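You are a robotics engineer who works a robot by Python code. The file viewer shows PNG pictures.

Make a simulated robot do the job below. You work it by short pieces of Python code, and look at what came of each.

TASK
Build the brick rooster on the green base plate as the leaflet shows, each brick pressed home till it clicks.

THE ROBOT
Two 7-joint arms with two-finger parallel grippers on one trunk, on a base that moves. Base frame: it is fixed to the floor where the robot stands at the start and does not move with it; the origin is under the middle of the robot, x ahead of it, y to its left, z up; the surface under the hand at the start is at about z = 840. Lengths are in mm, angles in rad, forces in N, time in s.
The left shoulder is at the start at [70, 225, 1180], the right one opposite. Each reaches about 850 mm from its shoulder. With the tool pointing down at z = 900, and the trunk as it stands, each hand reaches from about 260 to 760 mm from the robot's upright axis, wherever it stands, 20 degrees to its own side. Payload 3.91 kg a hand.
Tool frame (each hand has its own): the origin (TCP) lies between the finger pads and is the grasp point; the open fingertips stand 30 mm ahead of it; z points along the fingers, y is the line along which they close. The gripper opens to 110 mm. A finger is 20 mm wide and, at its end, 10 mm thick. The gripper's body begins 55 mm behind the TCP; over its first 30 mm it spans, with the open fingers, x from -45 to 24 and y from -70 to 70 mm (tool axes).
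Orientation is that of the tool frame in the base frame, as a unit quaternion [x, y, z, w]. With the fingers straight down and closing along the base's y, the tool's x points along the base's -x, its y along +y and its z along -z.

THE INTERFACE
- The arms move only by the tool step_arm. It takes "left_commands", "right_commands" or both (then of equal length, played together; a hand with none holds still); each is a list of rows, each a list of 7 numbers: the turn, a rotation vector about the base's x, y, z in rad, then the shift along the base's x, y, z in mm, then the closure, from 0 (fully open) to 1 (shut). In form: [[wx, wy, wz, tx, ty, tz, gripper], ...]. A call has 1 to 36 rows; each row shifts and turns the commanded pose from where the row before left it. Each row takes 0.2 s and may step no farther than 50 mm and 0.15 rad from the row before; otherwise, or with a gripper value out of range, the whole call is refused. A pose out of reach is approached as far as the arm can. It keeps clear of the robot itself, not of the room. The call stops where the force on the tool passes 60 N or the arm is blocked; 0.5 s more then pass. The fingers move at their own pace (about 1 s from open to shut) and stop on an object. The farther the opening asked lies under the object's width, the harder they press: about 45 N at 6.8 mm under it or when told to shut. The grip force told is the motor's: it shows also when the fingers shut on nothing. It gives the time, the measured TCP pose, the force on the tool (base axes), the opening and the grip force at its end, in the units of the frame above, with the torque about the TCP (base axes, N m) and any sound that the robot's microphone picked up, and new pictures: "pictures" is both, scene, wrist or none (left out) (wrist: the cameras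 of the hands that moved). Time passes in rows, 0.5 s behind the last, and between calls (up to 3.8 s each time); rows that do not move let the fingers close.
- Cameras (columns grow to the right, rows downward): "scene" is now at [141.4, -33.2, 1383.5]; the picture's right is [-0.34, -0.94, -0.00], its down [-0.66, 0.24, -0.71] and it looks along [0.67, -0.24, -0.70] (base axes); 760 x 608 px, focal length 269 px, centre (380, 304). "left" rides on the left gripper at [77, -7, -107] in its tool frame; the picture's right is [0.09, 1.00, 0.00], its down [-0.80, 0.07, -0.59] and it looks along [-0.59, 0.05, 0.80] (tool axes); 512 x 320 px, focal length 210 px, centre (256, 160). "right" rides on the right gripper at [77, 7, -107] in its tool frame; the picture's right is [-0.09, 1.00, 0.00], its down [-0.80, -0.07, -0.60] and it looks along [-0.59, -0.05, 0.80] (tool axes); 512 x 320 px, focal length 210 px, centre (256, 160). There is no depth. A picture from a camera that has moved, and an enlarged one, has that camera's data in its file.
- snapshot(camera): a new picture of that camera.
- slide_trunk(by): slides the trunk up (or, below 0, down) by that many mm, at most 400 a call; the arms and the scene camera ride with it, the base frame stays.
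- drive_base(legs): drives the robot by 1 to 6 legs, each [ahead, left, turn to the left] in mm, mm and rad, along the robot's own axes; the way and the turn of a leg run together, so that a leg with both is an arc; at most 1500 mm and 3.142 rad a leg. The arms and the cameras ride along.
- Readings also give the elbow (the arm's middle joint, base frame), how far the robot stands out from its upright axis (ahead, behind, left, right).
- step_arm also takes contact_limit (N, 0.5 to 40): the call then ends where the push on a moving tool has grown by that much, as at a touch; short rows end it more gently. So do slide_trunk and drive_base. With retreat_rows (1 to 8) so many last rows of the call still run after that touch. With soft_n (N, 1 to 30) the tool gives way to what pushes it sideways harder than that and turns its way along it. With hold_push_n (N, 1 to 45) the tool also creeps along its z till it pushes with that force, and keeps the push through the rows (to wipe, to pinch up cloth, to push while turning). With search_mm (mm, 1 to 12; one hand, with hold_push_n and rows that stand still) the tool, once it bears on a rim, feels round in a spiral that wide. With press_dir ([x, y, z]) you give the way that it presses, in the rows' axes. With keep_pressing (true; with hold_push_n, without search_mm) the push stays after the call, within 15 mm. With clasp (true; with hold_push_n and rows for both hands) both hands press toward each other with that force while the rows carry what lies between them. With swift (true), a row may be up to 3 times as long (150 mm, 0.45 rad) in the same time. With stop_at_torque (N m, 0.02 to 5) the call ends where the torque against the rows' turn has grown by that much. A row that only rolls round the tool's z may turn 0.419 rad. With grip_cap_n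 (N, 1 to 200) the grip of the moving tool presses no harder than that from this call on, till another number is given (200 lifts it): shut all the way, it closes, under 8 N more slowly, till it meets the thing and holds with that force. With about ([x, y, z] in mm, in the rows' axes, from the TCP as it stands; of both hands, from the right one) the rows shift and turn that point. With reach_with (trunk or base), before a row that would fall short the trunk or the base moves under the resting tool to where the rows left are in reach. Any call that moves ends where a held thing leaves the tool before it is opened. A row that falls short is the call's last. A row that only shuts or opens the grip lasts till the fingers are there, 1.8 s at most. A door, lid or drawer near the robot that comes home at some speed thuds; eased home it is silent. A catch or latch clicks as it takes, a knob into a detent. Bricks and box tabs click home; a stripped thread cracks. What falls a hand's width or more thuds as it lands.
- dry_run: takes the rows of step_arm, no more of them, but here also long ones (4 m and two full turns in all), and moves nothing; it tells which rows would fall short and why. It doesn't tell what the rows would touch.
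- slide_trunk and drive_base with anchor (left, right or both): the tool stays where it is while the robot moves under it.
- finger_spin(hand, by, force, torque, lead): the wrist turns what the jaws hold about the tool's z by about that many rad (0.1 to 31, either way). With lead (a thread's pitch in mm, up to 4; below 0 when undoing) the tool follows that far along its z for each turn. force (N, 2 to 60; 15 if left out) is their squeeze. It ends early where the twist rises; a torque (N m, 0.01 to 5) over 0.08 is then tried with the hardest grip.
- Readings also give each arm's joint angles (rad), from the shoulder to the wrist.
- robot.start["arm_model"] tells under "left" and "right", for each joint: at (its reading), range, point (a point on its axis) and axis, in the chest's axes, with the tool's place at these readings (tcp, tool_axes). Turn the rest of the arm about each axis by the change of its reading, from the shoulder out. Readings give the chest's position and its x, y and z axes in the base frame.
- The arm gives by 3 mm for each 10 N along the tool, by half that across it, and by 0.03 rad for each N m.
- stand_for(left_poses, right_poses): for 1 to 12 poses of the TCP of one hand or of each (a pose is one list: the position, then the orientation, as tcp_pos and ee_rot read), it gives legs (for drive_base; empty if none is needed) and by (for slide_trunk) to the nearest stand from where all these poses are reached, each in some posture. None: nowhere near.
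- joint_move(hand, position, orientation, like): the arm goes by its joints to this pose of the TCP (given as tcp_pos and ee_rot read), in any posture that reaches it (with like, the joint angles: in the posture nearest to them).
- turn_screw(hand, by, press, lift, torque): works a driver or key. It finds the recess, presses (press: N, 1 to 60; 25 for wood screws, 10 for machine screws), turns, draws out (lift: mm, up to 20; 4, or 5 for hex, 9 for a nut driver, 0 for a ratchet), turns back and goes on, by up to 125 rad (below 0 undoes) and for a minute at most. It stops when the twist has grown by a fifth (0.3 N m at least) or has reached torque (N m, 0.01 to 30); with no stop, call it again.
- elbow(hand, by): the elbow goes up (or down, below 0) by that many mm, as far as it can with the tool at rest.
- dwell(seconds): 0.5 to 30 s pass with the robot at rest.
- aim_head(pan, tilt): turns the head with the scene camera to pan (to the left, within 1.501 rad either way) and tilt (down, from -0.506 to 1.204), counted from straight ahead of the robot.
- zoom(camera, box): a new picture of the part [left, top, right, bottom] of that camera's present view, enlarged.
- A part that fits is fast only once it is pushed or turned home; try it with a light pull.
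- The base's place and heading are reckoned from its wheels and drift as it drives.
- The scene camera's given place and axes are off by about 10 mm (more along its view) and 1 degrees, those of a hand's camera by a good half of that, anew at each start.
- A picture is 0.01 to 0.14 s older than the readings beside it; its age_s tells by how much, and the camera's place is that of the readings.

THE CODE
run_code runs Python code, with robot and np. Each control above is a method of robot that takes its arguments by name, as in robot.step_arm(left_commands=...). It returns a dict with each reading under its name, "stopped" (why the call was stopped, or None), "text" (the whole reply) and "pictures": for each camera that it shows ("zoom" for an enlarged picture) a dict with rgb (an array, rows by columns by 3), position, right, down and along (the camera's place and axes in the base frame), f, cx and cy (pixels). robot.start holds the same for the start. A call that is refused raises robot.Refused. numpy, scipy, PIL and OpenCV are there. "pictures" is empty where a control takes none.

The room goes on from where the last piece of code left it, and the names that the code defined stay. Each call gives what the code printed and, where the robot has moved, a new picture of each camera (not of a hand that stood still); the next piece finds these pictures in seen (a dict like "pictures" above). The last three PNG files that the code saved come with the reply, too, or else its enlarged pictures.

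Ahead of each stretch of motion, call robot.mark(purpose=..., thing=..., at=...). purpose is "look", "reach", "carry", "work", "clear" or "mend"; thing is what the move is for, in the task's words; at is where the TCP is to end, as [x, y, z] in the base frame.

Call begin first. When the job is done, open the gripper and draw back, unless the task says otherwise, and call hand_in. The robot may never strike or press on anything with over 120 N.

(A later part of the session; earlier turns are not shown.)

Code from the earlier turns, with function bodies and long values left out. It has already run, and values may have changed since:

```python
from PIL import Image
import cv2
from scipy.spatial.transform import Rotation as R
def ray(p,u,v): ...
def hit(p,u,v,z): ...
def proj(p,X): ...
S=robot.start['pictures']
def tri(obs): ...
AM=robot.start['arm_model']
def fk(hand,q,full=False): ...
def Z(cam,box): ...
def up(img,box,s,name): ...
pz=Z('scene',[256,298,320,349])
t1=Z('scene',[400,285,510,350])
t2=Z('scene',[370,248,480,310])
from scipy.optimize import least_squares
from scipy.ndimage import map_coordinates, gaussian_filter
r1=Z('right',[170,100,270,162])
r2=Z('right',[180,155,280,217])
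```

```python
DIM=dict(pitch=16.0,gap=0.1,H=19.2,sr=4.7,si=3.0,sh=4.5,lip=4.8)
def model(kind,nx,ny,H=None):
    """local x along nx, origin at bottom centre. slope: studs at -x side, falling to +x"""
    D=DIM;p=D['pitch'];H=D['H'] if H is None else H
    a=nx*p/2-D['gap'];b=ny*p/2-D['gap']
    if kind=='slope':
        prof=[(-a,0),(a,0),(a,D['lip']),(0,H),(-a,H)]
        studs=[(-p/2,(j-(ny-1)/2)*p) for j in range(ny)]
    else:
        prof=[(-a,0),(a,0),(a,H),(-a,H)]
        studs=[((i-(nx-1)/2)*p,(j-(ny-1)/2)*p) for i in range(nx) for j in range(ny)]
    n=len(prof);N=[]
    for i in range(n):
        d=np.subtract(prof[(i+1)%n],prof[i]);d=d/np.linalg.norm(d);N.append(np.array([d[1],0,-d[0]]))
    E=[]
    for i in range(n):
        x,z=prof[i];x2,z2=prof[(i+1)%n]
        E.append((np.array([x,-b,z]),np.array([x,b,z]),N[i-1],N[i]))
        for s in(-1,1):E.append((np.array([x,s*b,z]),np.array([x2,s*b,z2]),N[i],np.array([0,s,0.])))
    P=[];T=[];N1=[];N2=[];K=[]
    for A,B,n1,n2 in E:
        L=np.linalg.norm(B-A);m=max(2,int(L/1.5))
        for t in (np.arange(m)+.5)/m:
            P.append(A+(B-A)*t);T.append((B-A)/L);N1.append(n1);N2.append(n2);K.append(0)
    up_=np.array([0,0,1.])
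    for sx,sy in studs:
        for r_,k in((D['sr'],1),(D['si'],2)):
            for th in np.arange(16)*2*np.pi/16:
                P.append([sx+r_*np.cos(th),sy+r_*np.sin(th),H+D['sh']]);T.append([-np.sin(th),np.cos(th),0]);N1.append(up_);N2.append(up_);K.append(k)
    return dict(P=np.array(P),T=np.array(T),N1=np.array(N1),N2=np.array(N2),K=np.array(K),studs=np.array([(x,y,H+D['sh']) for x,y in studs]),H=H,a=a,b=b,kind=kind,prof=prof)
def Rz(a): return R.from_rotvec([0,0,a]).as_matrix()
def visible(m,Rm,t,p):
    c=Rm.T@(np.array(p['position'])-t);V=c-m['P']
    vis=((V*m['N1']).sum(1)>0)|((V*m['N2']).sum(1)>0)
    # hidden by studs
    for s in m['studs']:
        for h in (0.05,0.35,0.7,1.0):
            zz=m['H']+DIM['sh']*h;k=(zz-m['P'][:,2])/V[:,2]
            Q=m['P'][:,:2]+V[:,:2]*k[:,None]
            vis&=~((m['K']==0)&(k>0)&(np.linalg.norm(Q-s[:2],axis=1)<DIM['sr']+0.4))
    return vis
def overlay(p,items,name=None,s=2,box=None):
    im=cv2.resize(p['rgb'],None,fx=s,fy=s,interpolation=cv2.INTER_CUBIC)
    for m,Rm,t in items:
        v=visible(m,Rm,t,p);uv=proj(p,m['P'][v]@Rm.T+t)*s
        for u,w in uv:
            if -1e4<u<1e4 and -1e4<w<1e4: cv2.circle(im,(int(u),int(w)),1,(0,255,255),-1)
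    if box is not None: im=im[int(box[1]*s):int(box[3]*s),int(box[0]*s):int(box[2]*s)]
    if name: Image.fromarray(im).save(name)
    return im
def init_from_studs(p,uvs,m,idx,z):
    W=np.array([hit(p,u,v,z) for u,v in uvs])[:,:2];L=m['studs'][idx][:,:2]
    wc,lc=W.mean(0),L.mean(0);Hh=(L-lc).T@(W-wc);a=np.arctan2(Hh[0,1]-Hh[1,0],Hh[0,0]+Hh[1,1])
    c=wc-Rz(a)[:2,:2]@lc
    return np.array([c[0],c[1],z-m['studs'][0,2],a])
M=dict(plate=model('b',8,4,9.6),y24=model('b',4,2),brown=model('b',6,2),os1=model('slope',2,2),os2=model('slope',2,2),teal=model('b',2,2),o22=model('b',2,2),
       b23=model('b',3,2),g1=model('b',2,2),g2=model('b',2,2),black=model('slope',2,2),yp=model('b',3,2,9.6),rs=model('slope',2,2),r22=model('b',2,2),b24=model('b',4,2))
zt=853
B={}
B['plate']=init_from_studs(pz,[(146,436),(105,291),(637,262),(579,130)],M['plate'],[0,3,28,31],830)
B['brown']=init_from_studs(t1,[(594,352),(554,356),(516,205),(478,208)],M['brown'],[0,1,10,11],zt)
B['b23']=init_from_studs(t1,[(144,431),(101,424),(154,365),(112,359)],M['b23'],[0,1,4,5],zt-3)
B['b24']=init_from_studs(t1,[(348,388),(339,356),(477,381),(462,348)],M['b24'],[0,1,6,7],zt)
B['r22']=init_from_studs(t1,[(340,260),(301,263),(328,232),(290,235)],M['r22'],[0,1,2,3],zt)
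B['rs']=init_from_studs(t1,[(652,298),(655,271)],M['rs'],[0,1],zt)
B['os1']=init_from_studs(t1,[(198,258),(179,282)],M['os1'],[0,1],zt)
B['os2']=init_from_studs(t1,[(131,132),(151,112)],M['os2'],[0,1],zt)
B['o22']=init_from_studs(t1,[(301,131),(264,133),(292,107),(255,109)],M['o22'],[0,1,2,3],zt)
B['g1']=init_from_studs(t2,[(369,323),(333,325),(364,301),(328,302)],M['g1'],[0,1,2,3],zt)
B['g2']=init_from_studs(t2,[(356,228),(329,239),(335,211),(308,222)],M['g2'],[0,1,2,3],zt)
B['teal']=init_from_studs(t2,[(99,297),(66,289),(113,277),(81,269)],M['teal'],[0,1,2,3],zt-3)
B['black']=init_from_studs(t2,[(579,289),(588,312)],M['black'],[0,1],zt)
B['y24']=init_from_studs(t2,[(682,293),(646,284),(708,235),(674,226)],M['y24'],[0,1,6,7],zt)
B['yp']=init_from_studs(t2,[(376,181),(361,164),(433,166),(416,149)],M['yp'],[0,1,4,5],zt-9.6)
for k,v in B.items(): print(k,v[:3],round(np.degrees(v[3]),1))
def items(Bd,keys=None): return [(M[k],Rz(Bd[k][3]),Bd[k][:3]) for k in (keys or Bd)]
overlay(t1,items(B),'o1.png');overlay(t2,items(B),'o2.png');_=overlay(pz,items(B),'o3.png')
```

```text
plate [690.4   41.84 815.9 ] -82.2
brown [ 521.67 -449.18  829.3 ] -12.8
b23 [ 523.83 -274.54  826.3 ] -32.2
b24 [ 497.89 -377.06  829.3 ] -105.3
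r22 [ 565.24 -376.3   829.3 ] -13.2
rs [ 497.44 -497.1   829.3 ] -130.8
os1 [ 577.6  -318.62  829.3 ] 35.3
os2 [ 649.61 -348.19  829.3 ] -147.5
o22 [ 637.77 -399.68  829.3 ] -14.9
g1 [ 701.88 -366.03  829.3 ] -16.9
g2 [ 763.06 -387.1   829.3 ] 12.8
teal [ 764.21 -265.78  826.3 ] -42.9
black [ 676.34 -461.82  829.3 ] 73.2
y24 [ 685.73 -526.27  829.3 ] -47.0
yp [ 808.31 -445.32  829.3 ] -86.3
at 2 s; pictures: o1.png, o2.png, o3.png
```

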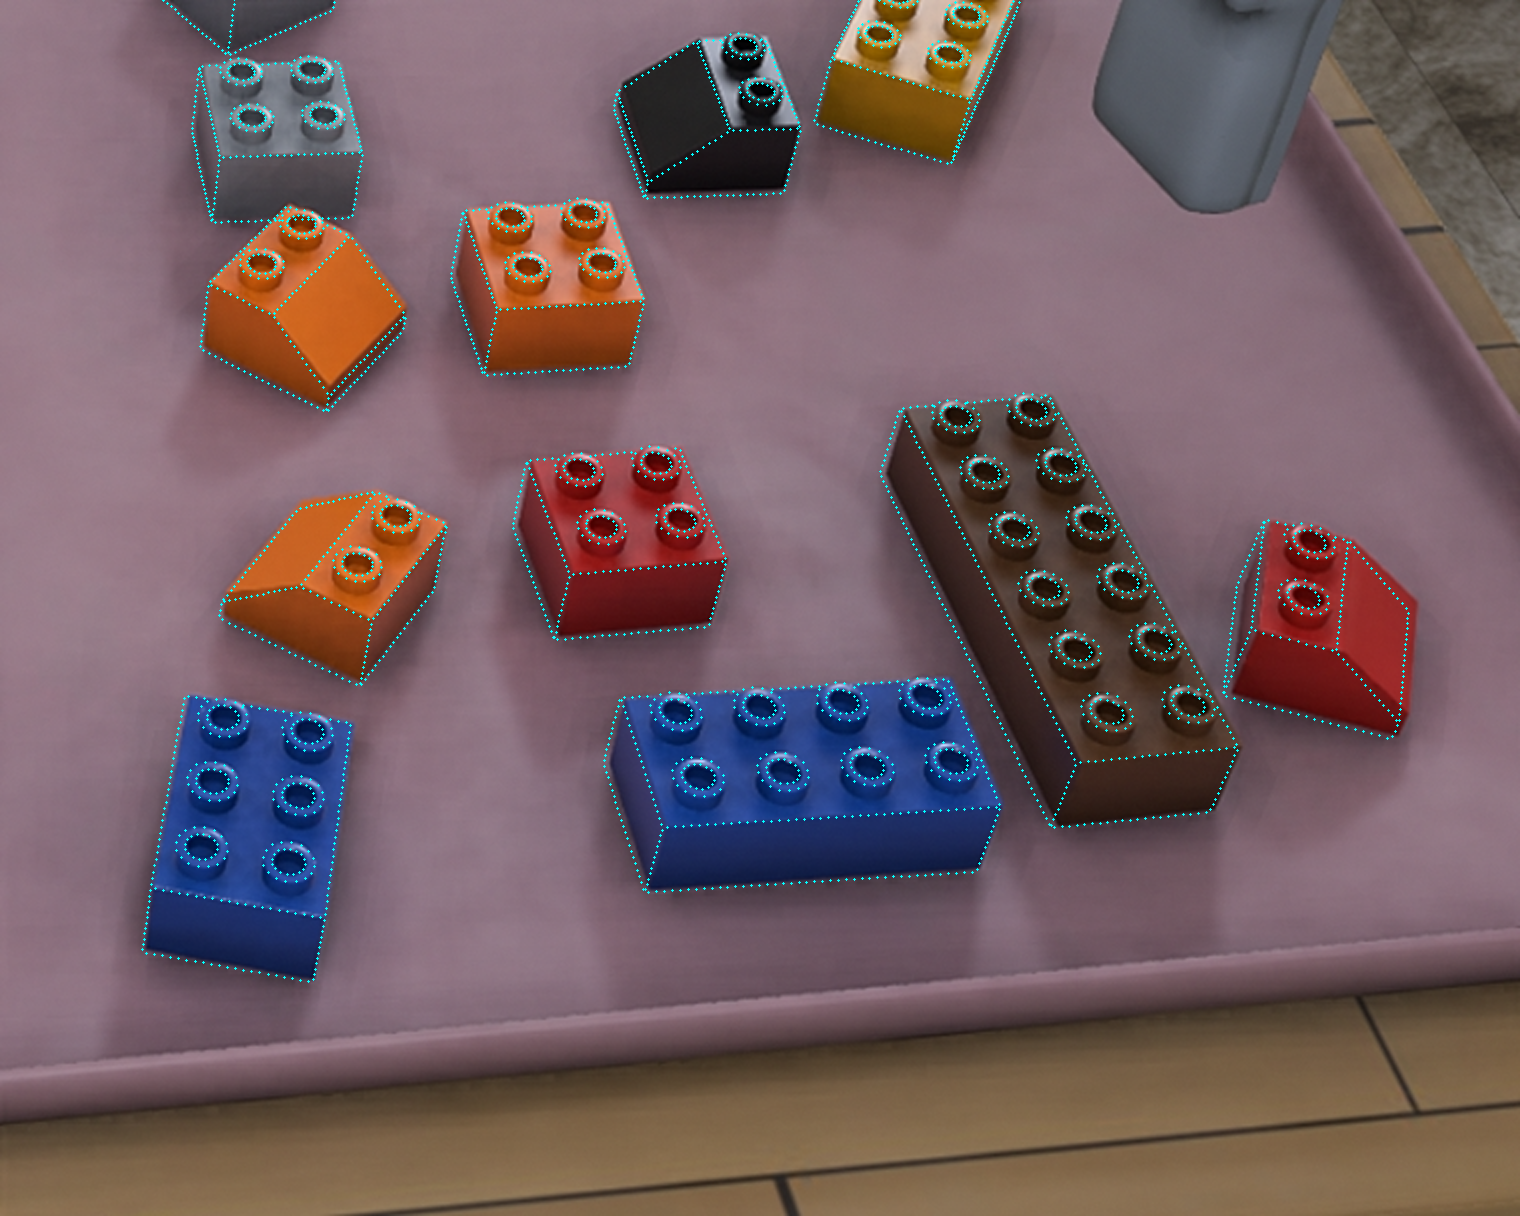

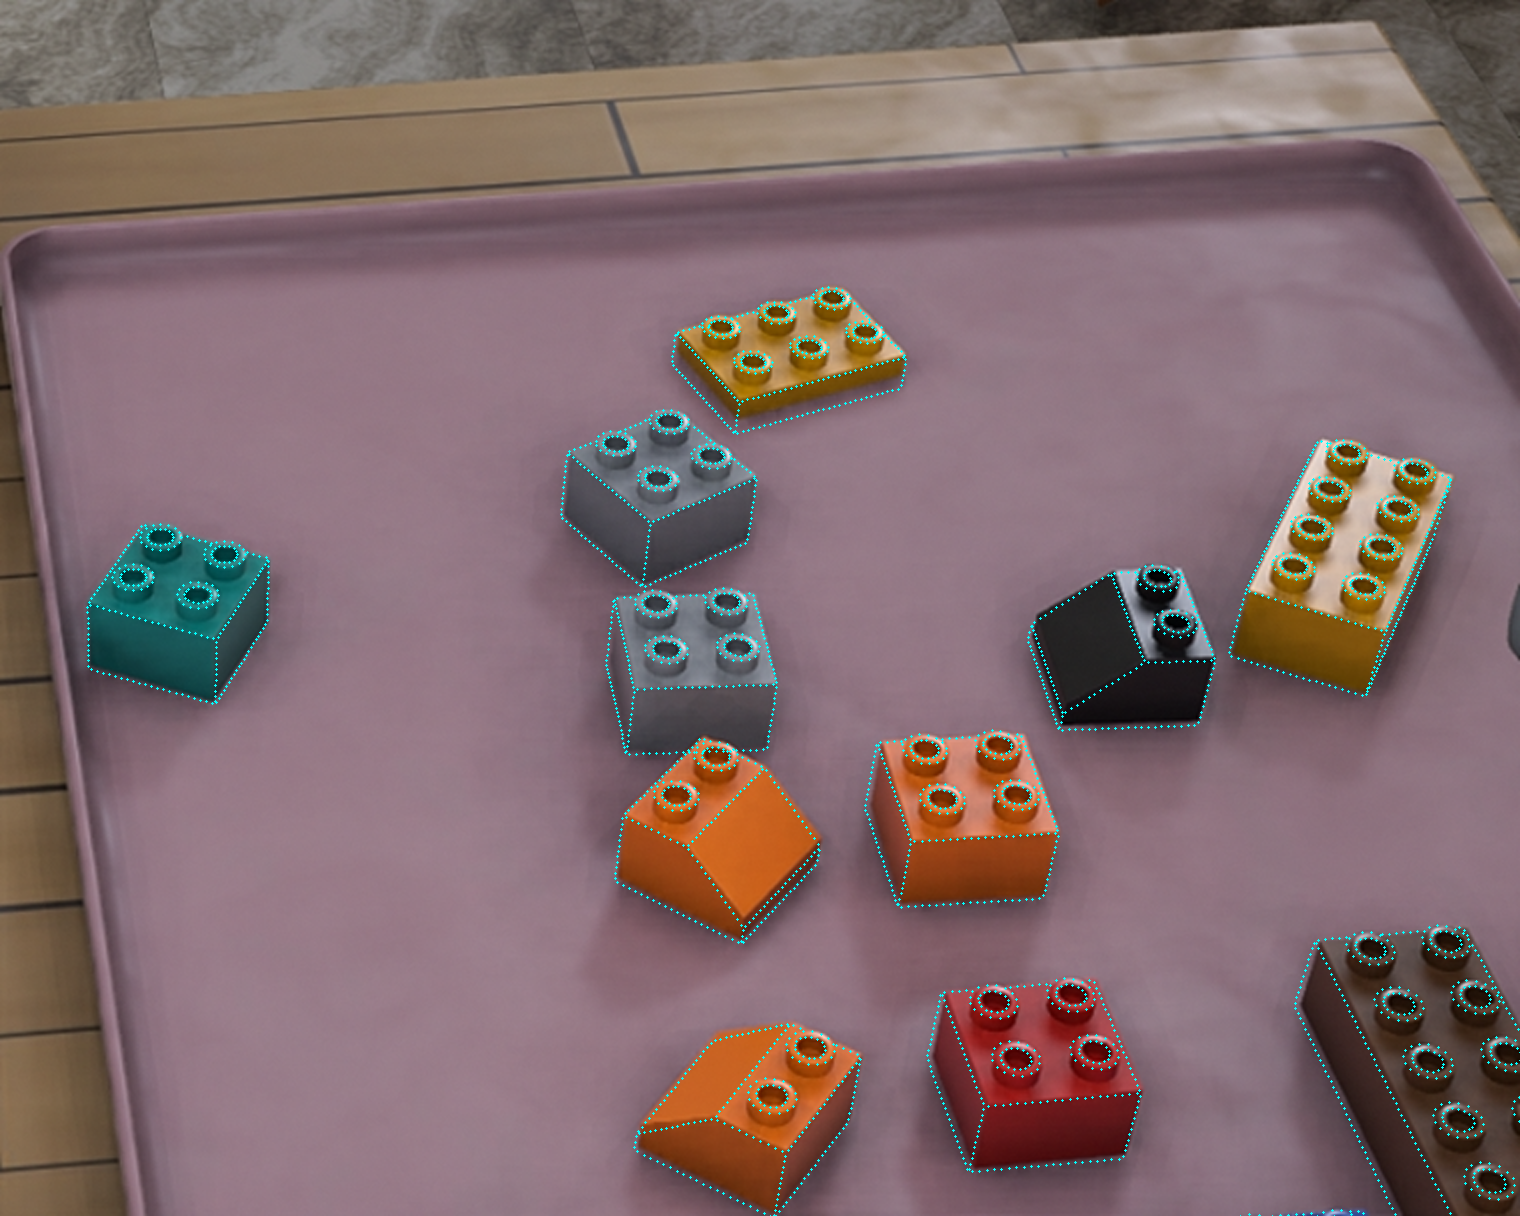

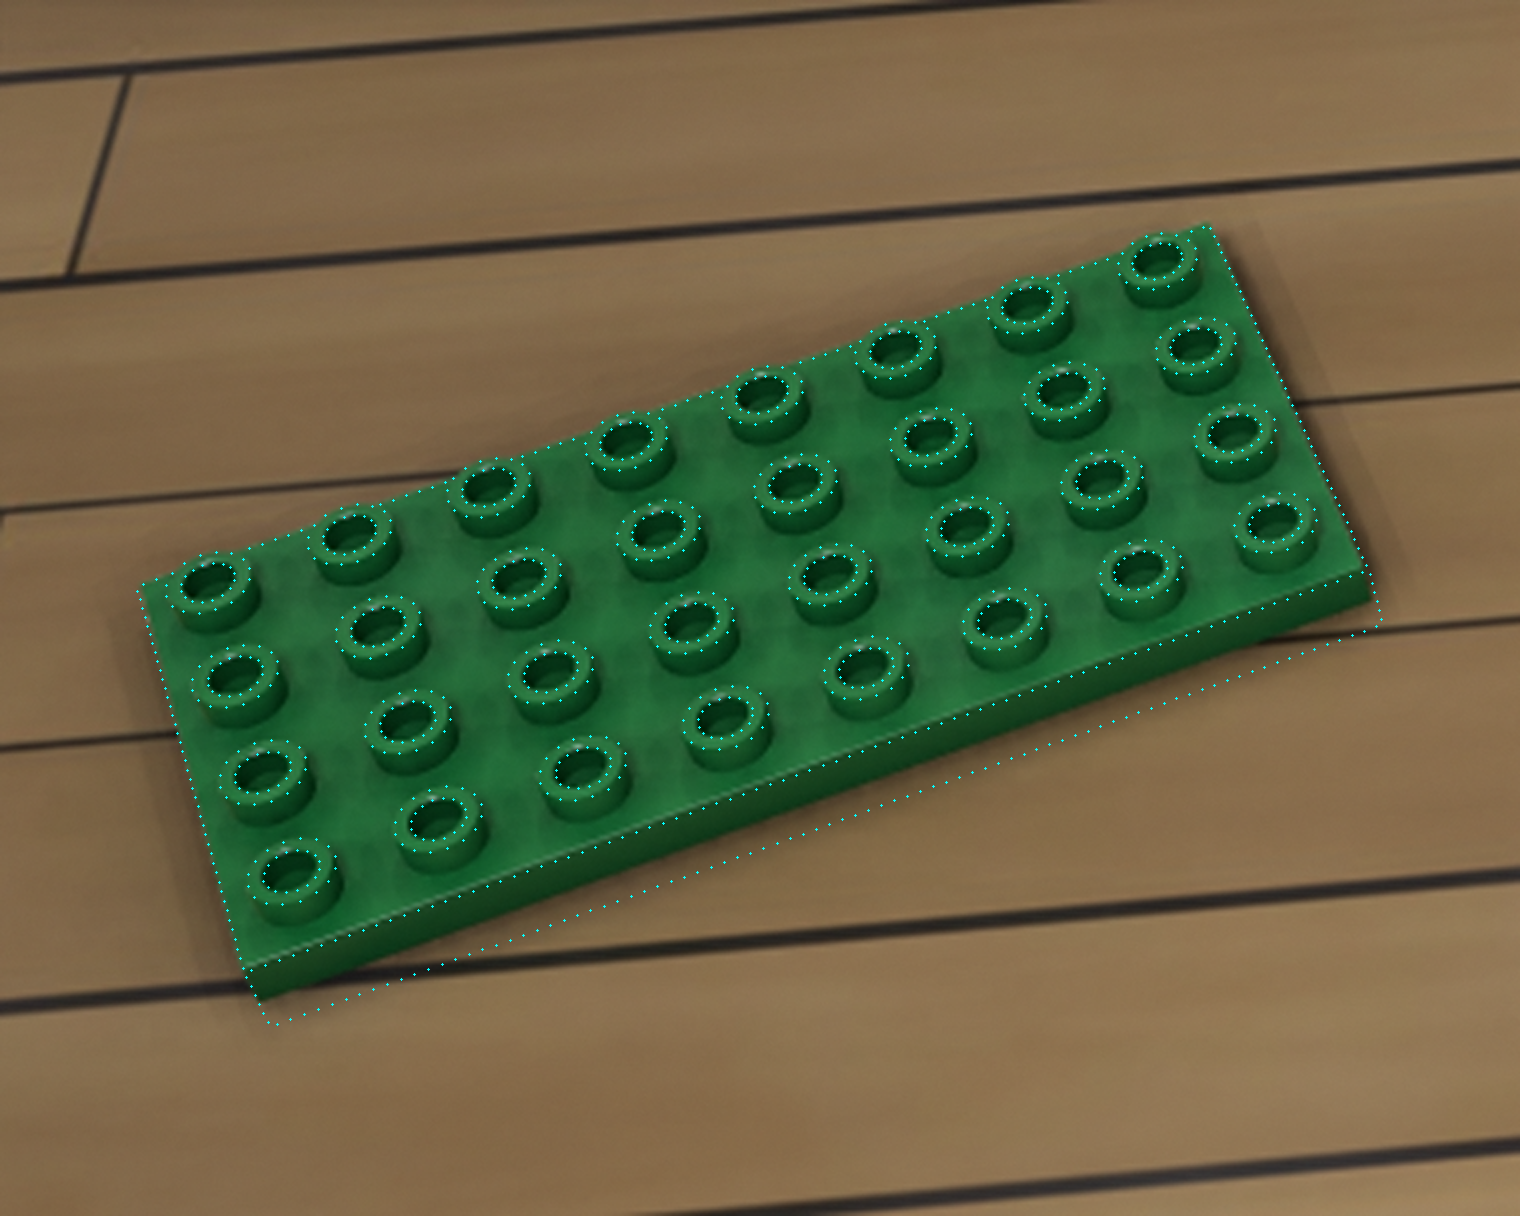

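```python
def prep(p,sig=1.0):
    key='_g%.1f'%sig
    if key not in p:
        im=np.sqrt(p['rgb'].astype(float)+4)*16
        p[key]=np.stack([gaussian_filter(im[...,c],sig) for c in range(3)],-1)
    return p[key]
def corrected(p,c):
    """c: rotvec (cam axes, rad) , shift (cam axes, mm)"""
    A=np.array([p['right'],p['down'],p['along']],float).T
    U,_,Vt=np.linalg.svd(A);A=U@Vt
    A2=A@R.from_rotvec(c[:3]).as_matrix()
    q=dict(p);q['position']=np.array(p['position'])+A@c[3:6];q['right'],q['down'],q['along']=A2.T
    return q
PXO=-0.5
def find_edges(p,m,Rm,t,rad,sig=1.0,mask=None,kinds=(0,1,2),thr=2.0):
    g=prep(p,sig);v=visible(m,Rm,t,p)&np.isin(m['K'],kinds)
    W=m['P']@Rm.T+t
    if mask is not None: v&=mask(W,p)
    idx=np.where(v)[0];W=W[idx]
    if len(idx)==0: return idx,np.zeros((0,2)),np.zeros((0,2)),np.zeros(0)
    uv=proj(p,W);tt=proj(p,W+0.2*m['T'][idx]@Rm.T)-uv;tt/=np.linalg.norm(tt,axis=1)[:,None]+1e-9
    nn=np.stack([-tt[:,1],tt[:,0]],1)
    h,w=g.shape[:2];ok=(uv[:,0]>rad+2)&(uv[:,0]<w-rad-2)&(uv[:,1]>rad+2)&(uv[:,1]<h-rad-2)
    idx,uv,nn,tt=idx[ok],uv[ok],nn[ok],tt[ok]
    if len(idx)==0: return idx,np.zeros((0,2)),np.zeros((0,2)),np.zeros(0)
    s=np.arange(-rad-.75,rad+.76,0.25)
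    prof=0
    for off in(-1,0,1):
        Q=uv[:,None]+nn[:,None]*s[None,:,None]+tt[:,None]*off+PXO
        prof=prof+np.stack([map_coordinates(g[...,c],[Q[...,1],Q[...,0]],order=1,mode='nearest') for c in range(3)],-1)/3
    G=np.linalg.norm(prof[:,4:]-prof[:,:-4],axis=-1);s2=s[2:-2]
    Gw=G*np.exp(-0.5*(s2/(rad*0.9))**2)
    pk=np.zeros_like(G,bool);pk[:,1:-1]=(G[:,1:-1]>=G[:,:-2])&(G[:,1:-1]>=G[:,2:])
    j=np.argmax(Gw*pk,1);r_=np.arange(len(j));good=pk[r_,j]&(G[r_,j]>thr)
    j=np.clip(j,1,G.shape[1]-2)
    den=G[r_,j-1]-2*G[r_,j]+G[r_,j+1];d=s2[j]+0.25*0.5*(G[r_,j-1]-G[r_,j+1])/np.where(np.abs(den)<1e-9,-1e-9,den)
    wt=np.minimum(G[r_,j]/10,1.0)
    return idx[good],(uv+nn*d[:,None])[good],nn[good],wt[good]
def fit4(ps,m,x0,free=(0,1,2,3),rads=(8,5,3,2),mask=None,kinds=(0,1,2),sig=1.0,tilt=None):
    x=np.array(x0,float);free=list(free)
    def RM(x): return (R.from_rotvec([x[4],x[5],0]).as_matrix() if len(x)>4 else np.eye(3))@Rz(x[3])
    for rad in rads:
        for it in range(2):
            E=[(p,)+find_edges(p,m,RM(x),x[:3],rad,sig,mask,kinds) for p in ps]
            def res(y):
                xx=x.copy();xx[free]=y;Rm=RM(xx)
                return np.concatenate([((proj(p,m['P'][i]@Rm.T+xx[:3])-q)*n).sum(1)*w for p,i,q,n,w in E if len(i)])
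            s=least_squares(res,x[free],loss='cauchy',f_scale=max(0.5,rad/5),x_scale=[(1,1,1,.03,.03,.03)[k] for k in free]);x[free]=s.x
    return x,float(np.median(np.abs(s.fun))),len(s.fun)
M['plate']=model('b',8,4,6.4);M['yp']=model('b',3,2,6.4)
B['plate'][2]+=3.2;B['yp'][2]+=3.2
for k in B:
    ps=[pz] if k=='plate' else [t1,t2]
    x,e,n=fit4(ps,M[k],B[k],free=(0,1,3),rads=(5,3));x2,e2,n2=fit4(ps,M[k],x,rads=(3,2))
    B[k]=x;print(k,x[:3],round(np.degrees(x[3]),1),round(e,2),n,'| free z',x2[:3],round(e2,2))
_=overlay(r1,items(B),'o1.png');_=overlay(r2,items(B),'o2.png')
```

```text
plate [690.69  41.98 819.1 ] -82.2 0.52 1319 | free z [691.75  42.12 818.02] 0.45
brown [ 521.25 -450.09  829.3 ] -12.8 0.39 998 | free z [ 523.4  -452.41  826.35] 0.36
b23 [ 523.67 -274.92  826.3 ] -32.8 0.34 332 | free z [ 525.09 -275.84  824.31] 0.31
b24 [ 497.7  -377.68  829.3 ] -105.1 0.45 459 | free z [ 500.53 -380.38  825.08] 0.37
r22 [ 565.31 -377.15  829.3 ] -13.3 0.59 559 | free z [ 572.24 -382.72  820.62] 0.3
rs [ 497.31 -498.73  829.3 ] -130.5 0.57 222 | free z [ 502.83 -505.54  820.89] 0.34
os1 [ 578.1  -319.06  829.3 ] 34.8 0.47 466 | free z [ 583.77 -323.04  822.17] 0.3
os2 [ 650.27 -348.76  829.3 ] -147.0 0.54 460 | free z [ 657.32 -353.08  821.8 ] 0.33
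o22 [ 637.8  -400.38  829.3 ] -16.1 0.51 558 | free z [ 645.23 -405.77  821.37] 0.28
g1 [ 702.02 -366.41  829.3 ] -17.8 0.37 547 | free z [ 706.53 -369.11  824.96] 0.27
g2 [ 763.62 -387.62  829.3 ] 13.5 0.29 307 | free z [ 771.2  -392.01  822.52] 0.22
teal [ 764.57 -265.91  826.3 ] -44.2 0.41 276 | free z [ 772.9  -269.13  819.  ] 0.23
black [ 677.52 -462.96  829.3 ] 72.0 0.46 458 | free z [ 684.12 -468.38  822.47] 0.26
y24 [ 685.91 -526.68  829.3 ] -47.1 0.61 685 | free z [ 693.42 -533.67  821.8 ] 0.41
yp [ 808.99 -445.96  832.5 ] -86.7 0.57 329 | free z [ 821.58 -453.68  822.18] 0.43
at 2 s; pictures: o1.png, o2.png
```

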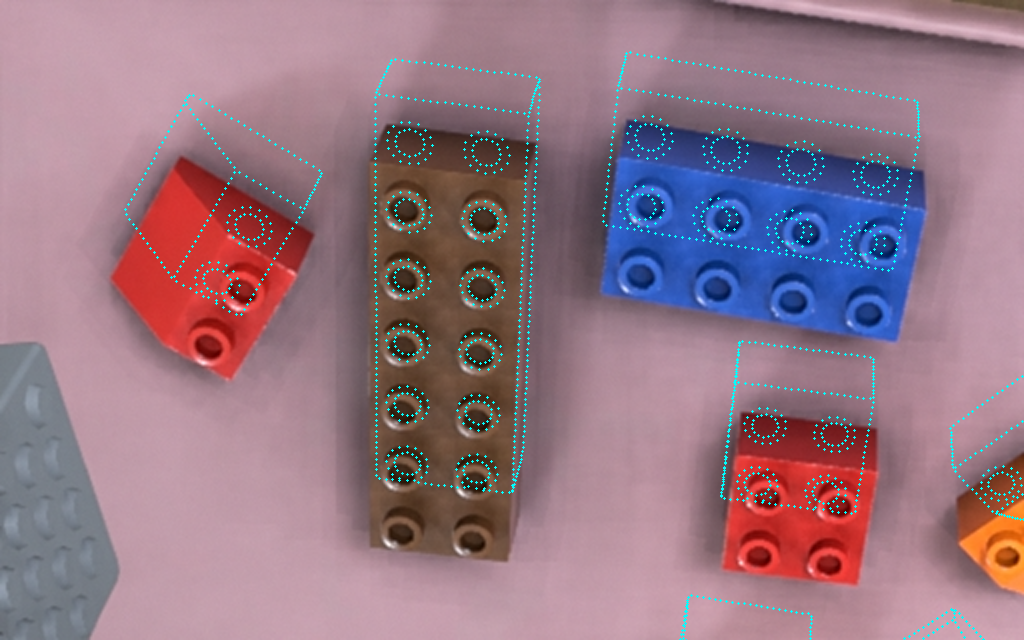

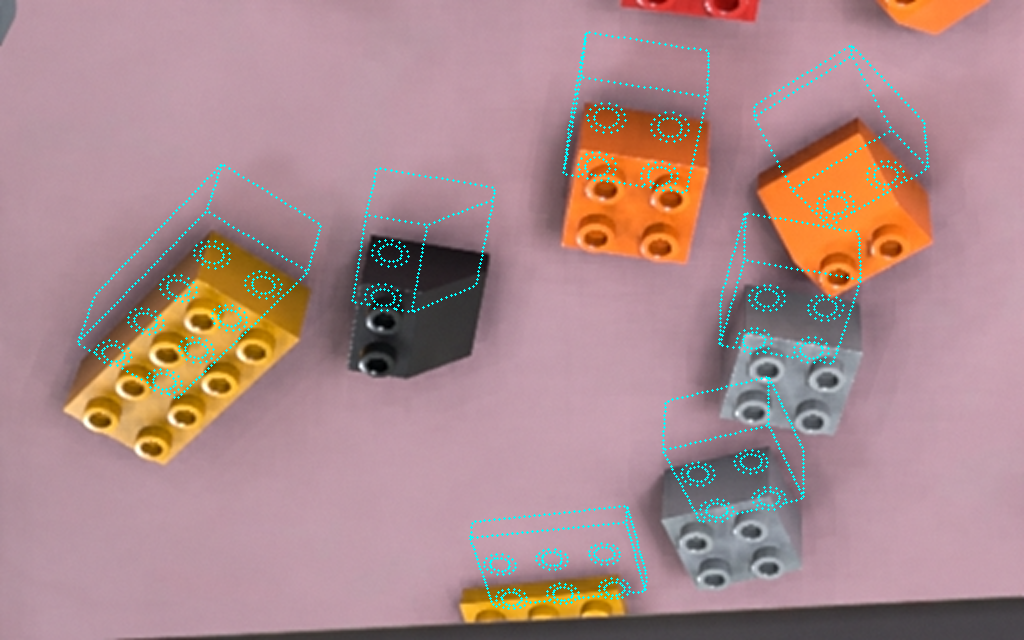

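```python
R0=np.array([[-1,0,0],[0,1,0],[0,0,-1.]])
def Rtool(psi): return Rz(psi)@R0
rng=np.array(AM['right']['range'])
def ik(P,O,q0,w=0.0):
    def f(q):
        p,o=fk('right',q)
        mid=rng.mean(1);half=(rng[:,1]-rng[:,0])/2
        m=np.maximum(0,0.35-(half-np.abs(q-mid)))
        return np.concatenate([(p-P)/5,R.from_matrix(o@O.T).as_rotvec()*50,m*1.0,(q-q0)*0.01])
    s=least_squares(f,np.clip(q0,rng[:,0]+1e-3,rng[:,1]-1e-3),bounds=(rng[:,0],rng[:,1]),max_nfev=60)
    p,o=fk('right',s.x)
    return s.x,np.linalg.norm(p-P),np.minimum(s.x-rng[:,0],rng[:,1]-s.x)
T=dict(plate0=(705,45,863,98),plateS=(705,45,901,8),plateTop=(700,15,990,98),y24=(705,-530,858,133),brown=(540,-452,858,-13),teal=(785,-268,858,46),b23=(541,-276,858,147),b23up=(541,-276,950,147),yp=(835,-452,853,93),ypup=(835,-452,930,93),rs=(516,-502,858,50))
q0=np.array(robot.start['right_joint angles'])
import time;t0=time.time()
for (bx,by,h,dz) in [(160,-40,0.2,0),(160,-40,0.2,-100),(160,-40,0.2,80),(150,-70,0.3,0),(150,-70,0.3,-100)]:
    print((bx,by,h,dz))
    for k,(x,y,z,ps) in T.items():
        P=Rz(-h)@(np.array([x-bx,y-by,z-1180-dz]));q,e,mg=ik(P,Rtool(np.radians(ps)-h),q0)
        print('  ',k,q,round(e,1),round(mg.min(),2),fk('right',q,True)[2][3].round())
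print(time.time()-t0)
print(hit(S['right'],146,58,820),hit(S['right'],480,108,820),hit(S['left'],384,164,820),hit(S['left'],0,58,820))
```

```text
(160, -40, 0.2, 0)
   plate0 [-1.15  2.57  0.93  1.82 -0.8   0.19  1.31] 94.9 0.0 [ 309. -373.   97.]
   plateS [-1.15  2.57  1.02  1.8  -0.9   0.23  2.88] 82.9 0.0 [ 309. -372.   98.]
   plateTop [-1.15  2.57  1.24  1.73 -1.21  0.3   1.24] 51.2 0.0 [ 308. -371.  102.]
   y24 [-0.84  2.22 -0.08  1.32 -0.61  0.62 -0.19] 0.0 0.31 [ 214. -463.  106.]
   brown [ 0.22  1.98 -0.77  2.06 -0.94  0.13  2.32] 0.0 0.46 [  57. -504.  108.]
   teal [-1.15  2.57  0.5   1.32 -0.82  0.53  1.72] 1.1 0.0 [ 308. -379.   90.]
   b23 [-0.8   1.92  0.45  2.27 -1.13 -0.05  0.11] 0.0 0.24 [ 158. -502.   66.]
   b23up [-0.26  2.09  0.19  2.38 -1.13  0.27  0.19] 0.0 0.14 [ 123. -482.  143.]
   yp [-1.15  2.57 -0.08  1.04 -0.19  0.83  1.  ] 18.8 0.0 [ 303. -388.   85.]
   ypup [-1.12  2.57  0.04  0.89 -0.54  1.01  0.74] 0.1 0.0 [ 302. -386.   93.]
   rs [ 0.34  2.06 -0.99  2.01 -0.85  0.19  1.08] 0.0 0.5 [  34. -496.  123.]
(160, -40, 0.2, -100)
   plate0 [-1.15  2.57  1.17  1.76 -1.07  0.28  1.29] 69.9 0.0 [ 308. -371.  101.]
   plateS [-1.15  2.57  1.27  1.73 -1.18  0.3   2.84] 65.7 0.0 [ 308. -370.  103.]
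   plateTop [-1.14  2.57  1.49  1.65 -1.47  0.35  1.17] 50.9 0.0 [ 305. -370.  109.]
   y24 [-0.57  2.22 -0.06  1.34 -0.96  0.68 -0.39] 0.0 0.35 [ 180. -464.  141.]
   brown [ 0.35  2.19 -0.66  2.14 -1.06  0.37  2.35] 0.0 0.37 [  25. -474.  162.]
   teal [-1.    2.51  0.64  1.32 -1.13  0.57  1.57] 0.0 0.06 [ 285. -391.  122.]
   b23 [-0.22  2.11  0.18  2.38 -1.13  0.3   0.19] 0.0 0.13 [ 119. -479.  149.]
   b23up [ 0.06  2.27  0.18  2.36 -1.17  0.64  0.17] 0.0 0.15 [  73. -451.  197.]
   yp [-1.09  2.57  0.07  0.87 -0.66  1.03  0.64] 0.1 0.0 [ 299. -385.  101.]
   ypup [-1.06  2.57  0.27  0.69 -1.19  1.03  0.19] 4.8 0.0 [ 298. -382.  109.]
   rs [ 0.53  2.22 -0.87  2.07 -1.1   0.37  1.06] 0.0 0.35 [  -8. -472.  153.]
(160, -40, 0.2, 80)
   plate0 [-1.15  2.57  0.75  1.86 -0.61  0.13  1.31] 130.9 0.0 [ 309. -375.   94.]
   plateS [-1.15  2.57  0.83  1.84 -0.69  0.16  2.88] 112.1 0.0 [ 309. -374.   95.]
   plateTop [-1.15  2.57  1.03  1.78 -0.97  0.24  1.28] 63.6 0.0 [ 309. -372.   98.]
   y24 [-1.15  2.28 -0.07  1.22 -0.31  0.6   0.  ] 0.2 0.0 [ 251. -452.   62.]
   brown [-0.    1.79 -0.7   1.92 -0.84 -0.01  2.26] 0.0 0.59 [  82. -519.   53.]
   teal [-1.15  2.57  0.3   1.45 -0.48  0.41  1.89] 35.6 0.0 [ 307. -382.   88.]
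   b23 [-0.98  2.27  0.2   2.15 -0.62 -0.1   0.17] 0.0 0.17 [ 240. -450.   95.]
   b23up [-0.71  1.94  0.39  2.29 -1.13 -0.01  0.12] 0.0 0.22 [ 155. -500.   77.]
   yp [-1.15  2.51 -0.06  1.21 -0.18  0.58  0.99] 60.2 0.0 [ 294. -402.   81.]
   ypup [-1.15  2.57 -0.09  1.05 -0.19  0.82  1.01] 20.1 0.0 [ 303. -388.   85.]
   rs [ 0.28  1.85 -1.06  1.88 -0.76  0.05  1.04] 0.0 0.64 [  57. -516.   68.]
(150, -70, 0.3, 0)
   plate0 [-1.15  2.57  0.9   1.77 -0.81  0.21  1.36] 85.4 0.0 [ 309. -373.   96.]
   plateS [-1.15  2.57  1.    1.74 -0.92  0.24  2.92] 73.7 0.0 [ 309. -372.   98.]
   plateTop [-1.15  2.57  1.22  1.67 -1.24  0.31  1.27] 43.2 0.0 [ 308. -371.  102.]
   y24 [-0.67  2.11 -0.18  1.4  -0.7   0.55 -0.21] 0.0 0.45 [ 176. -482.  108.]
   brown [ 0.36  2.04 -0.95  2.13 -0.89  0.11  2.39] 0.0 0.39 [  34. -498.  118.]
   teal [-1.12  2.49  0.47  1.36 -0.83  0.51  1.76] 0.0 0.03 [ 292. -399.   92.]
   b23 [-0.69  1.88  0.33  2.31 -1.13 -0.06  0.19] 0.0 0.2 [ 143. -507.   66.]
   b23up [-0.15  2.08  0.09  2.42 -1.13  0.27  0.27] 0.0 0.1 [ 108. -485.  143.]
   yp [-1.15  2.51 -0.13  1.04 -0.17  0.85  1.05] 6.8 0.0 [ 294. -403.   81.]
   ypup [-1.04  2.45  0.08  0.97 -0.69  0.92  0.65] 0.0 0.11 [ 277. -412.  102.]
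   rs [ 0.56  2.11 -1.21  2.08 -0.87  0.14  1.12] 0.0 0.43 [  -1. -490.  121.]
(150, -70, 0.3, -100)
   plate0 [-1.15  2.57  1.15  1.7  -1.1   0.29  1.32] 61.3 0.0 [ 308. -371.  101.]
   plateS [-1.15  2.57  1.25  1.67 -1.21  0.31  2.87] 57.6 0.0 [ 308. -371.  103.]
   plateTop [-1.11  2.57  1.42  1.59 -1.47  0.37  1.21] 43.0 0.0 [ 302. -370.  116.]
   y24 [-0.38  2.22 -0.29  1.45 -0.88  0.67 -0.29] 0.0 0.35 [ 149. -466.  157.]
   brown [ 0.55  2.21 -0.82  2.2  -1.12  0.33  2.39] 0.0 0.31 [ -10. -473.  150.]
   teal [-0.95  2.43  0.6   1.38 -1.13  0.55  1.62] 0.0 0.14 [ 266. -411.  124.]
   b23 [-0.12  2.09  0.08  2.42 -1.13  0.3   0.28] 0.0 0.09 [ 104. -482.  149.]
   b23up [ 0.15  2.27  0.11  2.4  -1.18  0.65  0.25] 0.0 0.11 [  56. -452.  195.]
   yp [-1.01  2.46  0.09  0.96 -0.78  0.94  0.58] 0.0 0.11 [ 274. -411.  110.]
   ypup [-0.92  2.52  0.08  0.86 -1.01  1.06  0.39] 0.0 0.05 [ 272. -398.  133.]
   rs [ 0.71  2.27 -1.02  2.14 -1.14  0.33  1.09] 0.0 0.29 [ -44. -463.  144.]
9.674867391586304
[ 366.32 -560.36  820.  ] [535.49 155.68 820.  ] [551.12 280.18 820.  ] [ 401.26 -416.71  820.  ]
at 2 s; pictures: none, as the robot has not moved
```

```python
import itertools
rs_=np.random.RandomState(0)
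bx,by,h,dz=160,-40,0.2,0
x,y,z,ps=T['plate0']
P=Rz(-h)@(np.array([x-bx,y-by,z-1180-dz]))
sols=[]
for i in range(25):
    q,e,mg=ik(P,Rtool(np.radians(ps)-h),rs_.uniform(rng[:,0],rng[:,1]))
    if e<1: print(q,round(mg.min(),2),fk('right',q,True)[2][3].round())
```

```text
[ 1.77  0.05 -2.14  1.19 -1.12  0.39  1.22] 0.35 [ 363. -223.   50.]
[ 0.57 -0.16 -0.45  1.35  0.31 -1.95 -1.34] 0.06 [ 242. -167. -237.]
[ 0.57 -0.16 -0.45  1.35  0.31 -1.95 -1.34] 0.06 [ 242. -167. -237.]
[ 0.57 -0.16 -0.45  1.35  0.31 -1.95 -1.34] 0.06 [ 242. -167. -237.]
[ 0.57 -0.16 -0.45  1.35  0.31 -1.95 -1.34] 0.06 [ 242. -167. -237.]
[ 1.77  0.05 -2.14  1.19 -1.12  0.39  1.22] 0.35 [ 363. -223.   50.]
[ 0.57 -0.16 -0.45  1.35  0.31 -1.95 -1.34] 0.06 [ 242. -167. -237.]
[ 0.57 -0.16 -0.45  1.35  0.31 -1.95 -1.34] 0.06 [ 242. -167. -237.]
[ 1.77  0.05 -2.14  1.19 -1.12  0.39  1.22] 0.35 [ 363. -223.   50.]
at 2 s; pictures: none, as the robot has not moved
```

```python
qB=np.array([1.77,0.05,-2.14,1.19,-1.12,0.39,1.22])
for (bx,by,h,dz) in [(160,-40,0.2,0),(160,-40,0.2,-80),(160,-40,0.2,60),(175,10,0.2,0),(175,10,0.35,0)]:
    print((bx,by,h,dz))
    for k,(x,y,z,ps) in T.items():
        P=Rz(-h)@(np.array([x-bx,y-by,z-1180-dz]));q,e,mg=ik(P,Rtool(np.radians(ps)-h),qB)
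        print('  ',k,q,round(e,1),round(mg.min(),2),fk('right',q,True)[2][3].round())
```

```text
(160, -40, 0.2, 0)
   plate0 [ 1.77  0.05 -2.14  1.19 -1.12  0.39  1.22] 0.0 0.35 [ 363. -223.   50.]
   plateS [ 1.82  0.08 -2.08  1.21 -1.2   0.41  2.77] 0.0 0.23 [ 359. -229.   67.]
   plateTop [ 2.13  0.14 -2.21  1.4  -1.12  0.64  1.29] 0.0 0.35 [ 327. -249.  149.]
   y24 [ 1.88  1.25 -2.26  1.15 -1.25  0.24 -0.65] 0.0 0.21 [ 173. -504.   22.]
   brown [ 0.59  1.87 -1.    2.04 -1.12  0.05  2.26] 0.0 0.35 [  35. -515.   67.]
   teal [ 1.8   0.71 -2.23  1.22 -1.14  0.34  1.49] 0.0 0.32 [ 301. -406.   44.]
   b23 [ 1.98  1.35 -2.26  2.26 -1.29 -0.11  0.07] 0.0 0.17 [ 145. -513.   22.]
   b23up [ 2.52  1.33 -2.46  2.35 -1.47  0.17  0.14] 0.1 0.0 [ 127. -512.   60.]
   yp [ 1.54  0.57 -2.45  0.34 -1.15  0.82  0.11] 0.1 0.11 [ 325. -375.  -21.]
   ypup [ 1.72  0.58 -2.52  0.4  -1.3   0.84  0.02] 0.1 0.04 [ 323. -379.   25.]
   rs [ 0.86  1.95 -1.29  1.98 -1.12  0.08  0.98] 0.0 0.35 [  -1. -509.   66.]
(160, -40, 0.2, -80)
   plate0 [ 1.98  0.05 -2.19  1.27 -1.12  0.57  1.28] 0.0 0.35 [ 346. -222.  111.]
   plateS [ 2.03  0.06 -2.13  1.25 -1.21  0.6   2.8 ] 0.0 0.2 [ 340. -225.  125.]
   plateTop [ 2.3   0.09 -2.26  1.35 -1.15  0.84  1.24] 0.0 0.3 [ 297. -235.  193.]
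   y24 [ 2.14  1.26 -2.32  1.17 -1.46  0.23 -0.69] 0.0 0.01 [ 163. -504.   47.]
   brown [ 0.41  2.1  -0.72  2.12 -1.12  0.29  2.32] 0.0 0.35 [  24. -489.  134.]
   teal [ 2.    0.7  -2.3   1.27 -1.24  0.44  1.49] 0.0 0.22 [ 289. -405.   90.]
   b23 [ 2.41  1.35 -2.39  2.34 -1.47  0.12  0.13] 0.1 0.0 [ 129. -513.   49.]
   b23up [ 2.85  1.14 -2.57  2.34 -1.47  0.47  0.18] 11.6 0.0 [ 121. -491.  126.]
   yp [ 1.73  0.58 -2.53  0.41 -1.31  0.85  0.02] 0.1 0.04 [ 322. -379.   27.]
   ypup [ 1.89  0.57 -2.57  0.42 -1.47  0.85 -0.09] 4.9 0.0 [ 316. -377.   66.]
   rs [ 0.58  2.15 -0.94  2.06 -1.12  0.3   1.04] 0.0 0.35 [  -8. -483.  133.]
(160, -40, 0.2, 60)
   plate0 [ 1.65  0.01 -2.19  1.1  -1.04  0.34  1.21] 0.0 0.38 [ 366. -211.   13.]
   plateS [ 1.67  0.07 -2.06  1.13 -1.17  0.29  2.73] 0.0 0.27 [ 366. -225.   23.]
   plateTop [ 1.97  0.16 -2.17  1.38 -1.12  0.49  1.27] 0.0 0.35 [ 346. -254.  107.]
   y24 [ 1.67  1.21 -2.22  1.09 -1.09  0.28 -0.61] 0.0 0.35 [ 189. -498.    2.]
   brown [ 1.22  1.73 -1.68  1.93 -1.12 -0.1   2.17] 0.0 0.35 [  38. -523.    9.]
   teal [ 1.65  0.67 -2.21  1.13 -1.05  0.3   1.48] 0.0 0.35 [ 311. -398.    9.]
   b23 [ 1.73  1.3  -2.22  2.16 -1.13 -0.23 -0.  ] 0.0 0.34 [ 164. -508.    5.]
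   b23up [ 2.12  1.37 -2.28  2.3  -1.38 -0.03  0.1 ] 0.0 0.09 [ 138. -514.   30.]
   yp [ 1.41  0.54 -2.55  0.3  -0.9   0.91  0.32] 0.1 0.01 [ 324. -368.  -57.]
   ypup [ 1.58  0.58 -2.45  0.35 -1.2   0.81  0.08] 0.1 0.12 [ 325. -377.  -11.]
   rs [ 1.37  1.85 -1.83  1.87 -1.12 -0.08  0.89] 0.0 0.35 [   1. -517.    9.]
(175, 10, 0.2, 0)
   plate0 [ 1.81  0.23 -2.14  1.42 -1.1   0.31  1.25] 0.0 0.37 [ 356. -276.   62.]
   plateS [ 1.85  0.26 -2.06  1.43 -1.2   0.33  2.8 ] 0.0 0.21 [ 351. -284.   74.]
   plateTop [ 2.18  0.31 -2.22  1.59 -1.12  0.57  1.29] 0.0 0.35 [ 312. -298.  157.]
   y24 [ 1.86  1.29 -2.26  1.03 -1.26  0.28 -0.8 ] 0.0 0.2 [ 164. -507.   18.]
   brown [ 0.81  1.93 -1.24  1.95 -1.12  0.08  2.09] 0.0 0.35 [   8. -511.   66.]
   teal [ 1.82  0.84 -2.24  1.27 -1.16  0.3   1.41] 0.0 0.31 [ 274. -436.   43.]
   b23 [-0.23  1.82 -0.15  2.29 -1.13 -0.05 -0.08] 0.0 0.22 [ 101. -515.   66.]
   b23up [ 2.55  1.34 -2.57  2.3  -1.47  0.14  0.06] 37.3 0.0 [ 124. -513.   58.]
   yp [ 1.53  0.63 -2.55  0.32 -1.08  0.91  0.09] 0.1 0.02 [ 314. -392.  -25.]
   ypup [ 1.7   0.64 -2.57  0.33 -1.3   0.9  -0.08] 1.5 0.0 [ 314. -393.   16.]
   rs [ 0.96  2.   -1.41  1.86 -1.12  0.12  0.81] 0.0 0.35 [ -19. -505.   64.]
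(175, 10, 0.35, 0)
   plate0 [ 1.85  0.47 -2.18  1.59 -1.09  0.25  1.31] 0.0 0.37 [ 334. -343.   68.]
   plateS [ 1.88  0.51 -2.07  1.61 -1.21  0.26  2.86] 0.0 0.14 [ 327. -354.   75.]
   plateTop [ 2.23  0.54 -2.26  1.75 -1.16  0.5   1.33] 0.0 0.3 [ 283. -363.  155.]
   y24 [-0.29  1.76 -0.27  1.16 -1.12  0.39 -0.72] 0.0 0.35 [  99. -519.   46.]
   brown [ 1.1   2.14 -1.57  1.98 -1.12  0.08  2.  ] 0.0 0.35 [ -64. -487.   66.]
   teal [ 1.9   1.13 -2.26  1.4  -1.21  0.2   1.38] 0.0 0.25 [ 206. -487.   35.]
   b23 [ 0.75  1.9  -1.17  2.36 -1.13 -0.09 -0.16] 0.0 0.15 [  17. -513.   65.]
   b23up [ 2.44  1.36 -2.57  2.32 -1.47  0.05  0.23] 94.5 0.0 [ 127. -514.   47.]
   yp [ 1.61  0.97 -2.27  0.51 -1.22  0.59 -0.06] 0.0 0.24 [ 250. -461.   -5.]
   ypup [ 1.82  0.97 -2.35  0.52 -1.4   0.56 -0.16] 0.0 0.06 [ 246. -463.   33.]
   rs [ 1.16  2.21 -1.64  1.87 -1.12  0.11  0.72] 0.0 0.35 [ -84. -476.   64.]
at 2 s; pictures: none, as the robot has not moved
```

```python
_ax=np.array([np.array(a)/np.linalg.norm(a) for a in AM['right']['axis']]);_pt=np.array(AM['right']['point']);_at=np.array(AM['right']['at'])
_K=[np.array([[0,-a[2],a[1]],[a[2],0,-a[0]],[-a[1],a[0],0]]) for a in _ax];_K2=[k@k for k in _K]
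_tcp=np.array(AM['right']['tcp']);_ta=np.array(AM['right']['tool_axes']).T
def fkj(q):
    Rm=np.eye(3);t=np.zeros(3);pts=np.zeros((7,3));axs=np.zeros((7,3))
    for i in range(7):
        pts[i]=Rm@_pt[i]+t;axs[i]=Rm@_ax[i];d=q[i]-_at[i]
        Ri=np.eye(3)+np.sin(d)*_K[i]+(1-np.cos(d))*_K2[i]
        t=Rm@(_pt[i]-Ri@_pt[i])+t;Rm=Rm@Ri
    P=Rm@_tcp+t
    return P,Rm@_ta,np.vstack([np.cross(axs,P-pts).T/300,axs.T]),pts
def ikf(P,O,q0,n=40,keep=0.45):
    q=q0.copy();mid=rng.mean(1);half=(rng[:,1]-rng[:,0])/2
    for it in range(n):
        p,o,J,pts=fkj(q);E=O@o.T
        e=np.concatenate([(P-p)/300,0.5*np.array([E[2,1]-E[1,2],E[0,2]-E[2,0],E[1,0]-E[0,1]])])
        Ji=J.T@np.linalg.inv(J@J.T+1e-4*np.eye(6))
        g=-np.sign(q-mid)*np.maximum(0,keep-(half-np.abs(q-mid)))
        dq=Ji@e+((np.eye(7)-Ji@J)@g*0.8 if it<n-4 else 0)
        m=np.abs(dq).max()
        q=np.clip(q+dq*min(1,0.3/(m+1e-9)),rng[:,0],rng[:,1])
    p,o,J,pts=fkj(q)
    return q,np.linalg.norm(p-P),np.minimum(q-rng[:,0],rng[:,1]-q),pts[3]
def evalstand(bx,by,h,dz,pr=False):
    out=[]
    for k,(x,y,z,ps) in T.items():
        P=Rz(-h)@(np.array([x-bx,y-by,z-1180-dz]))
        qq=np.array([1.6,0.7,-2.1,1.3,-1.0,0.3,1.0]);p,o,_,_=fkj(qq)
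        psi0=np.arctan2(-o[1,0],-o[0,0]);qq[6]+=psi0-(np.radians(ps)-h);qq[6]=np.clip(qq[6],-2.9,2.9)
        q,e,mg,el=ikf(P,Rtool(np.radians(ps)-h),qq,25)
        out.append((mg[:6].min()-e/50,q[1],k))
        if pr: print('  ',k,q,round(e,1),round(mg.min(),2),el.round())
    return min(out),max(o[1] for o in out)
nrm=np.array([np.cos(np.radians(-13)),np.sin(np.radians(-13))]);lat=np.array([-nrm[1],nrm[0]])
t0=time.time();res=[]
for l in (-80,-40,0,40):
  for h in (0.0,0.1,0.2,0.3,0.4):
    for dz in (40,90,140):
        b=nrm*175+lat*l
        res.append((evalstand(b[0],b[1],h,dz),b.round(),h,dz))
res.sort(key=lambda r:-r[0][0][0])
for r_ in res[:14]: print(r_)
print(time.time()-t0)
```

```text
(((np.float64(0.2364044378994664), np.float64(1.3770853849356735), 'b23up'), np.float64(1.875891299873685)), array([ 153., -117.]), 0.4, 140)
(((np.float64(0.21050199868017527), np.float64(1.5669529628635739), 'b23up'), np.float64(1.9345330552006945)), array([162., -78.]), 0.4, 140)
(((np.float64(0.20879432971900375), np.float64(1.878050503154679), 'b23up'), np.float64(2.0169361598184796)), array([180.,  -0.]), 0.4, 140)
(((np.float64(0.2010944030742296), np.float64(1.7349755305803745), 'b23up'), np.float64(1.9792498338797966)), array([171., -39.]), 0.4, 140)
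(((np.float64(0.2000484787816405), np.float64(1.2136636419713631), 'b23up'), np.float64(1.8850720133549712)), array([ 153., -117.]), 0.3, 90)
(((np.float64(0.19887976012804987), np.float64(0.6200284079981943), 'yp'), np.float64(1.8087038595874576)), array([162., -78.]), 0.3, 140)
(((np.float64(0.1866082801742571), np.float64(-0.21482171982375511), 'plate0'), np.float64(1.7410318376146425)), array([ 153., -117.]), 0.3, 140)
(((np.float64(0.13618426257711638), np.float64(0.6663301895883386), 'yp'), np.float64(1.8570366416562711)), array([171., -39.]), 0.3, 140)
(((np.float64(0.12594359861958213), np.float64(0.5043576450806898), 'yp'), np.float64(1.7922705157048553)), array([162., -78.]), 0.2, 90)
(((np.float64(0.1253660805639911), np.float64(1.4131069003740067), 'b23up'), np.float64(1.9609309153324797)), array([162., -78.]), 0.3, 90)
(((np.float64(0.11989808674541282), np.float64(1.4250936011705087), 'b23up'), np.float64(2.060237988384143)), array([ 153., -117.]), 0.4, 90)
(((np.float64(0.11646337936298182), np.float64(1.2129496441335554), 'b23up'), np.float64(1.8535605925507888)), array([162., -78.]), 0.2, 40)
(((np.float64(0.11356866127008404), np.float64(1.7586430190573903), 'b23up'), np.float64(2.0503016757496955)), array([180.,  -0.]), 0.3, 90)
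(((np.float64(0.11039084501890362), np.float64(1.2246856962756705), 'b23up'), np.float64(1.9426118343199588)), array([ 153., -117.]), 0.3, 40)
10.560503482818604
at 2 s; pictures: none, as the robot has not moved
```

```python
T.update(brownup=(540,-452,950,-13),rsup=(516,-502,950,50),rs2=(516,-502,858,230),black=(697,-466,858,72),black2=(697,-466,858,252),plateB=(700,90,940,278),plateS2=(705,45,960,8),g2=(785,-390,858,103))
print(evalstand(162,-78,0.33,110,True))
e1=hit(S['right'],146,58,820);e2=hit(S['left'],384,164,820);d_=(e2-e1)[:2]/np.linalg.norm((e2-e1)[:2]);n_=np.array([d_[1],-d_[0]])
print('edge normal',np.degrees(np.arctan2(n_[1],n_[0])),'dist',e1[:2]@n_,'after',(e1[:2]-[162,-78])@n_)
print(robot.stand_for(right_poses=[[705,45,863]+list(R.from_matrix(Rtool(np.radians(98))).as_quat()),[835,-452,853]+list(R.from_matrix(Rtool(np.radians(93))).as_quat()),[541,-276,950]+list(R.from_matrix(Rtool(np.radians(147))).as_quat())])['text'])
_=Z('scene',[170,340,570,608])
```

```text
plate0 [ 1.51  0.09 -2.13  1.03 -1.04  0.23  1.21] 0.0 0.42 [ 365. -233.  -28.]
   plateS [ 1.53  0.15 -1.99  1.08 -1.17  0.16  2.74] 0.0 0.27 [ 365. -249.  -19.]
   plateTop [ 1.87  0.24 -2.18  1.4  -1.09  0.37  1.35] 0.0 0.38 [ 352. -280.   76.]
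   y24 [ 1.49  1.38 -2.12  1.21 -0.97  0.19 -0.52] 0.0 0.45 [ 139. -515.  -15.]
   brown [ 1.47  1.83 -2.12  1.96 -0.95 -0.2   2.18] 0.0 0.45 [   6. -518.   -3.]
   teal [ 1.51  0.81 -2.12  1.18 -1.01  0.17  1.53] 0.0 0.45 [ 284. -429.  -22.]
   b23 [ 1.44  1.34 -2.11  2.13 -1.   -0.36  0.03] 0.0 0.38 [ 150. -511.  -20.]
   b23up [ 1.81  1.46 -2.15  2.32 -1.3  -0.21  0.16] 0.0 0.17 [ 117. -520.    2.]
   yp [ 1.32  0.76 -2.13  0.46 -1.02  0.54  0.19] 0.0 0.43 [ 286. -418.  -65.]
   ypup [ 1.59  0.9  -2.18  0.72 -1.15  0.45  0.19] 0.0 0.31 [ 265. -449.   -7.]
   rs [ 1.46  1.96 -2.12  1.91 -0.94 -0.16  0.91] 0.0 0.44 [ -33. -507.    1.]
   brownup [ 1.08  1.97 -1.52  2.13 -1.13 -0.05  2.29] 0.0 0.34 [ -19. -508.   48.]
   rsup [ 1.07  2.1  -1.58  2.09 -1.06  0.    1.02] 0.0 0.41 [ -51. -493.   65.]
   rs2 [ 1.46  1.96 -2.12  1.91 -0.94 -0.16 -2.23] 0.0 0.44 [ -33. -507.    1.]
   black [ 1.52  1.38 -2.12  1.41 -0.99  0.08  0.7 ] 0.0 0.45 [ 141. -514.  -13.]
   black2 [ 1.52  1.38 -2.12  1.4  -0.99  0.08 -2.44] 0.0 0.45 [ 141. -514.  -13.]
   plateB [ 1.68 -0.02 -2.17  1.03 -1.09  0.39 -1.83] 0.0 0.37 [ 365. -200.   23.]
   plateS2 [ 1.69  0.17 -2.03  1.2  -1.2   0.27  2.81] 0.0 0.19 [ 364. -257.   27.]
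   g2 [ 1.49  1.01 -2.12  1.1  -1.    0.23  0.27] 0.0 0.45 [ 240. -467.  -23.]
((np.float64(0.16598446578167825), np.float64(1.462652220676378), 'b23up'), np.float64(2.0959781217535163))
edge normal -12.399112567396264 dist 478.10017808834925 after 303.1305546255267
legs: [[150.0, -150.0, 0.0], [0.0, 0.0, 0.524]]
by: -200.0
at 2 s; pictures: scene, 032_zoom.png
```

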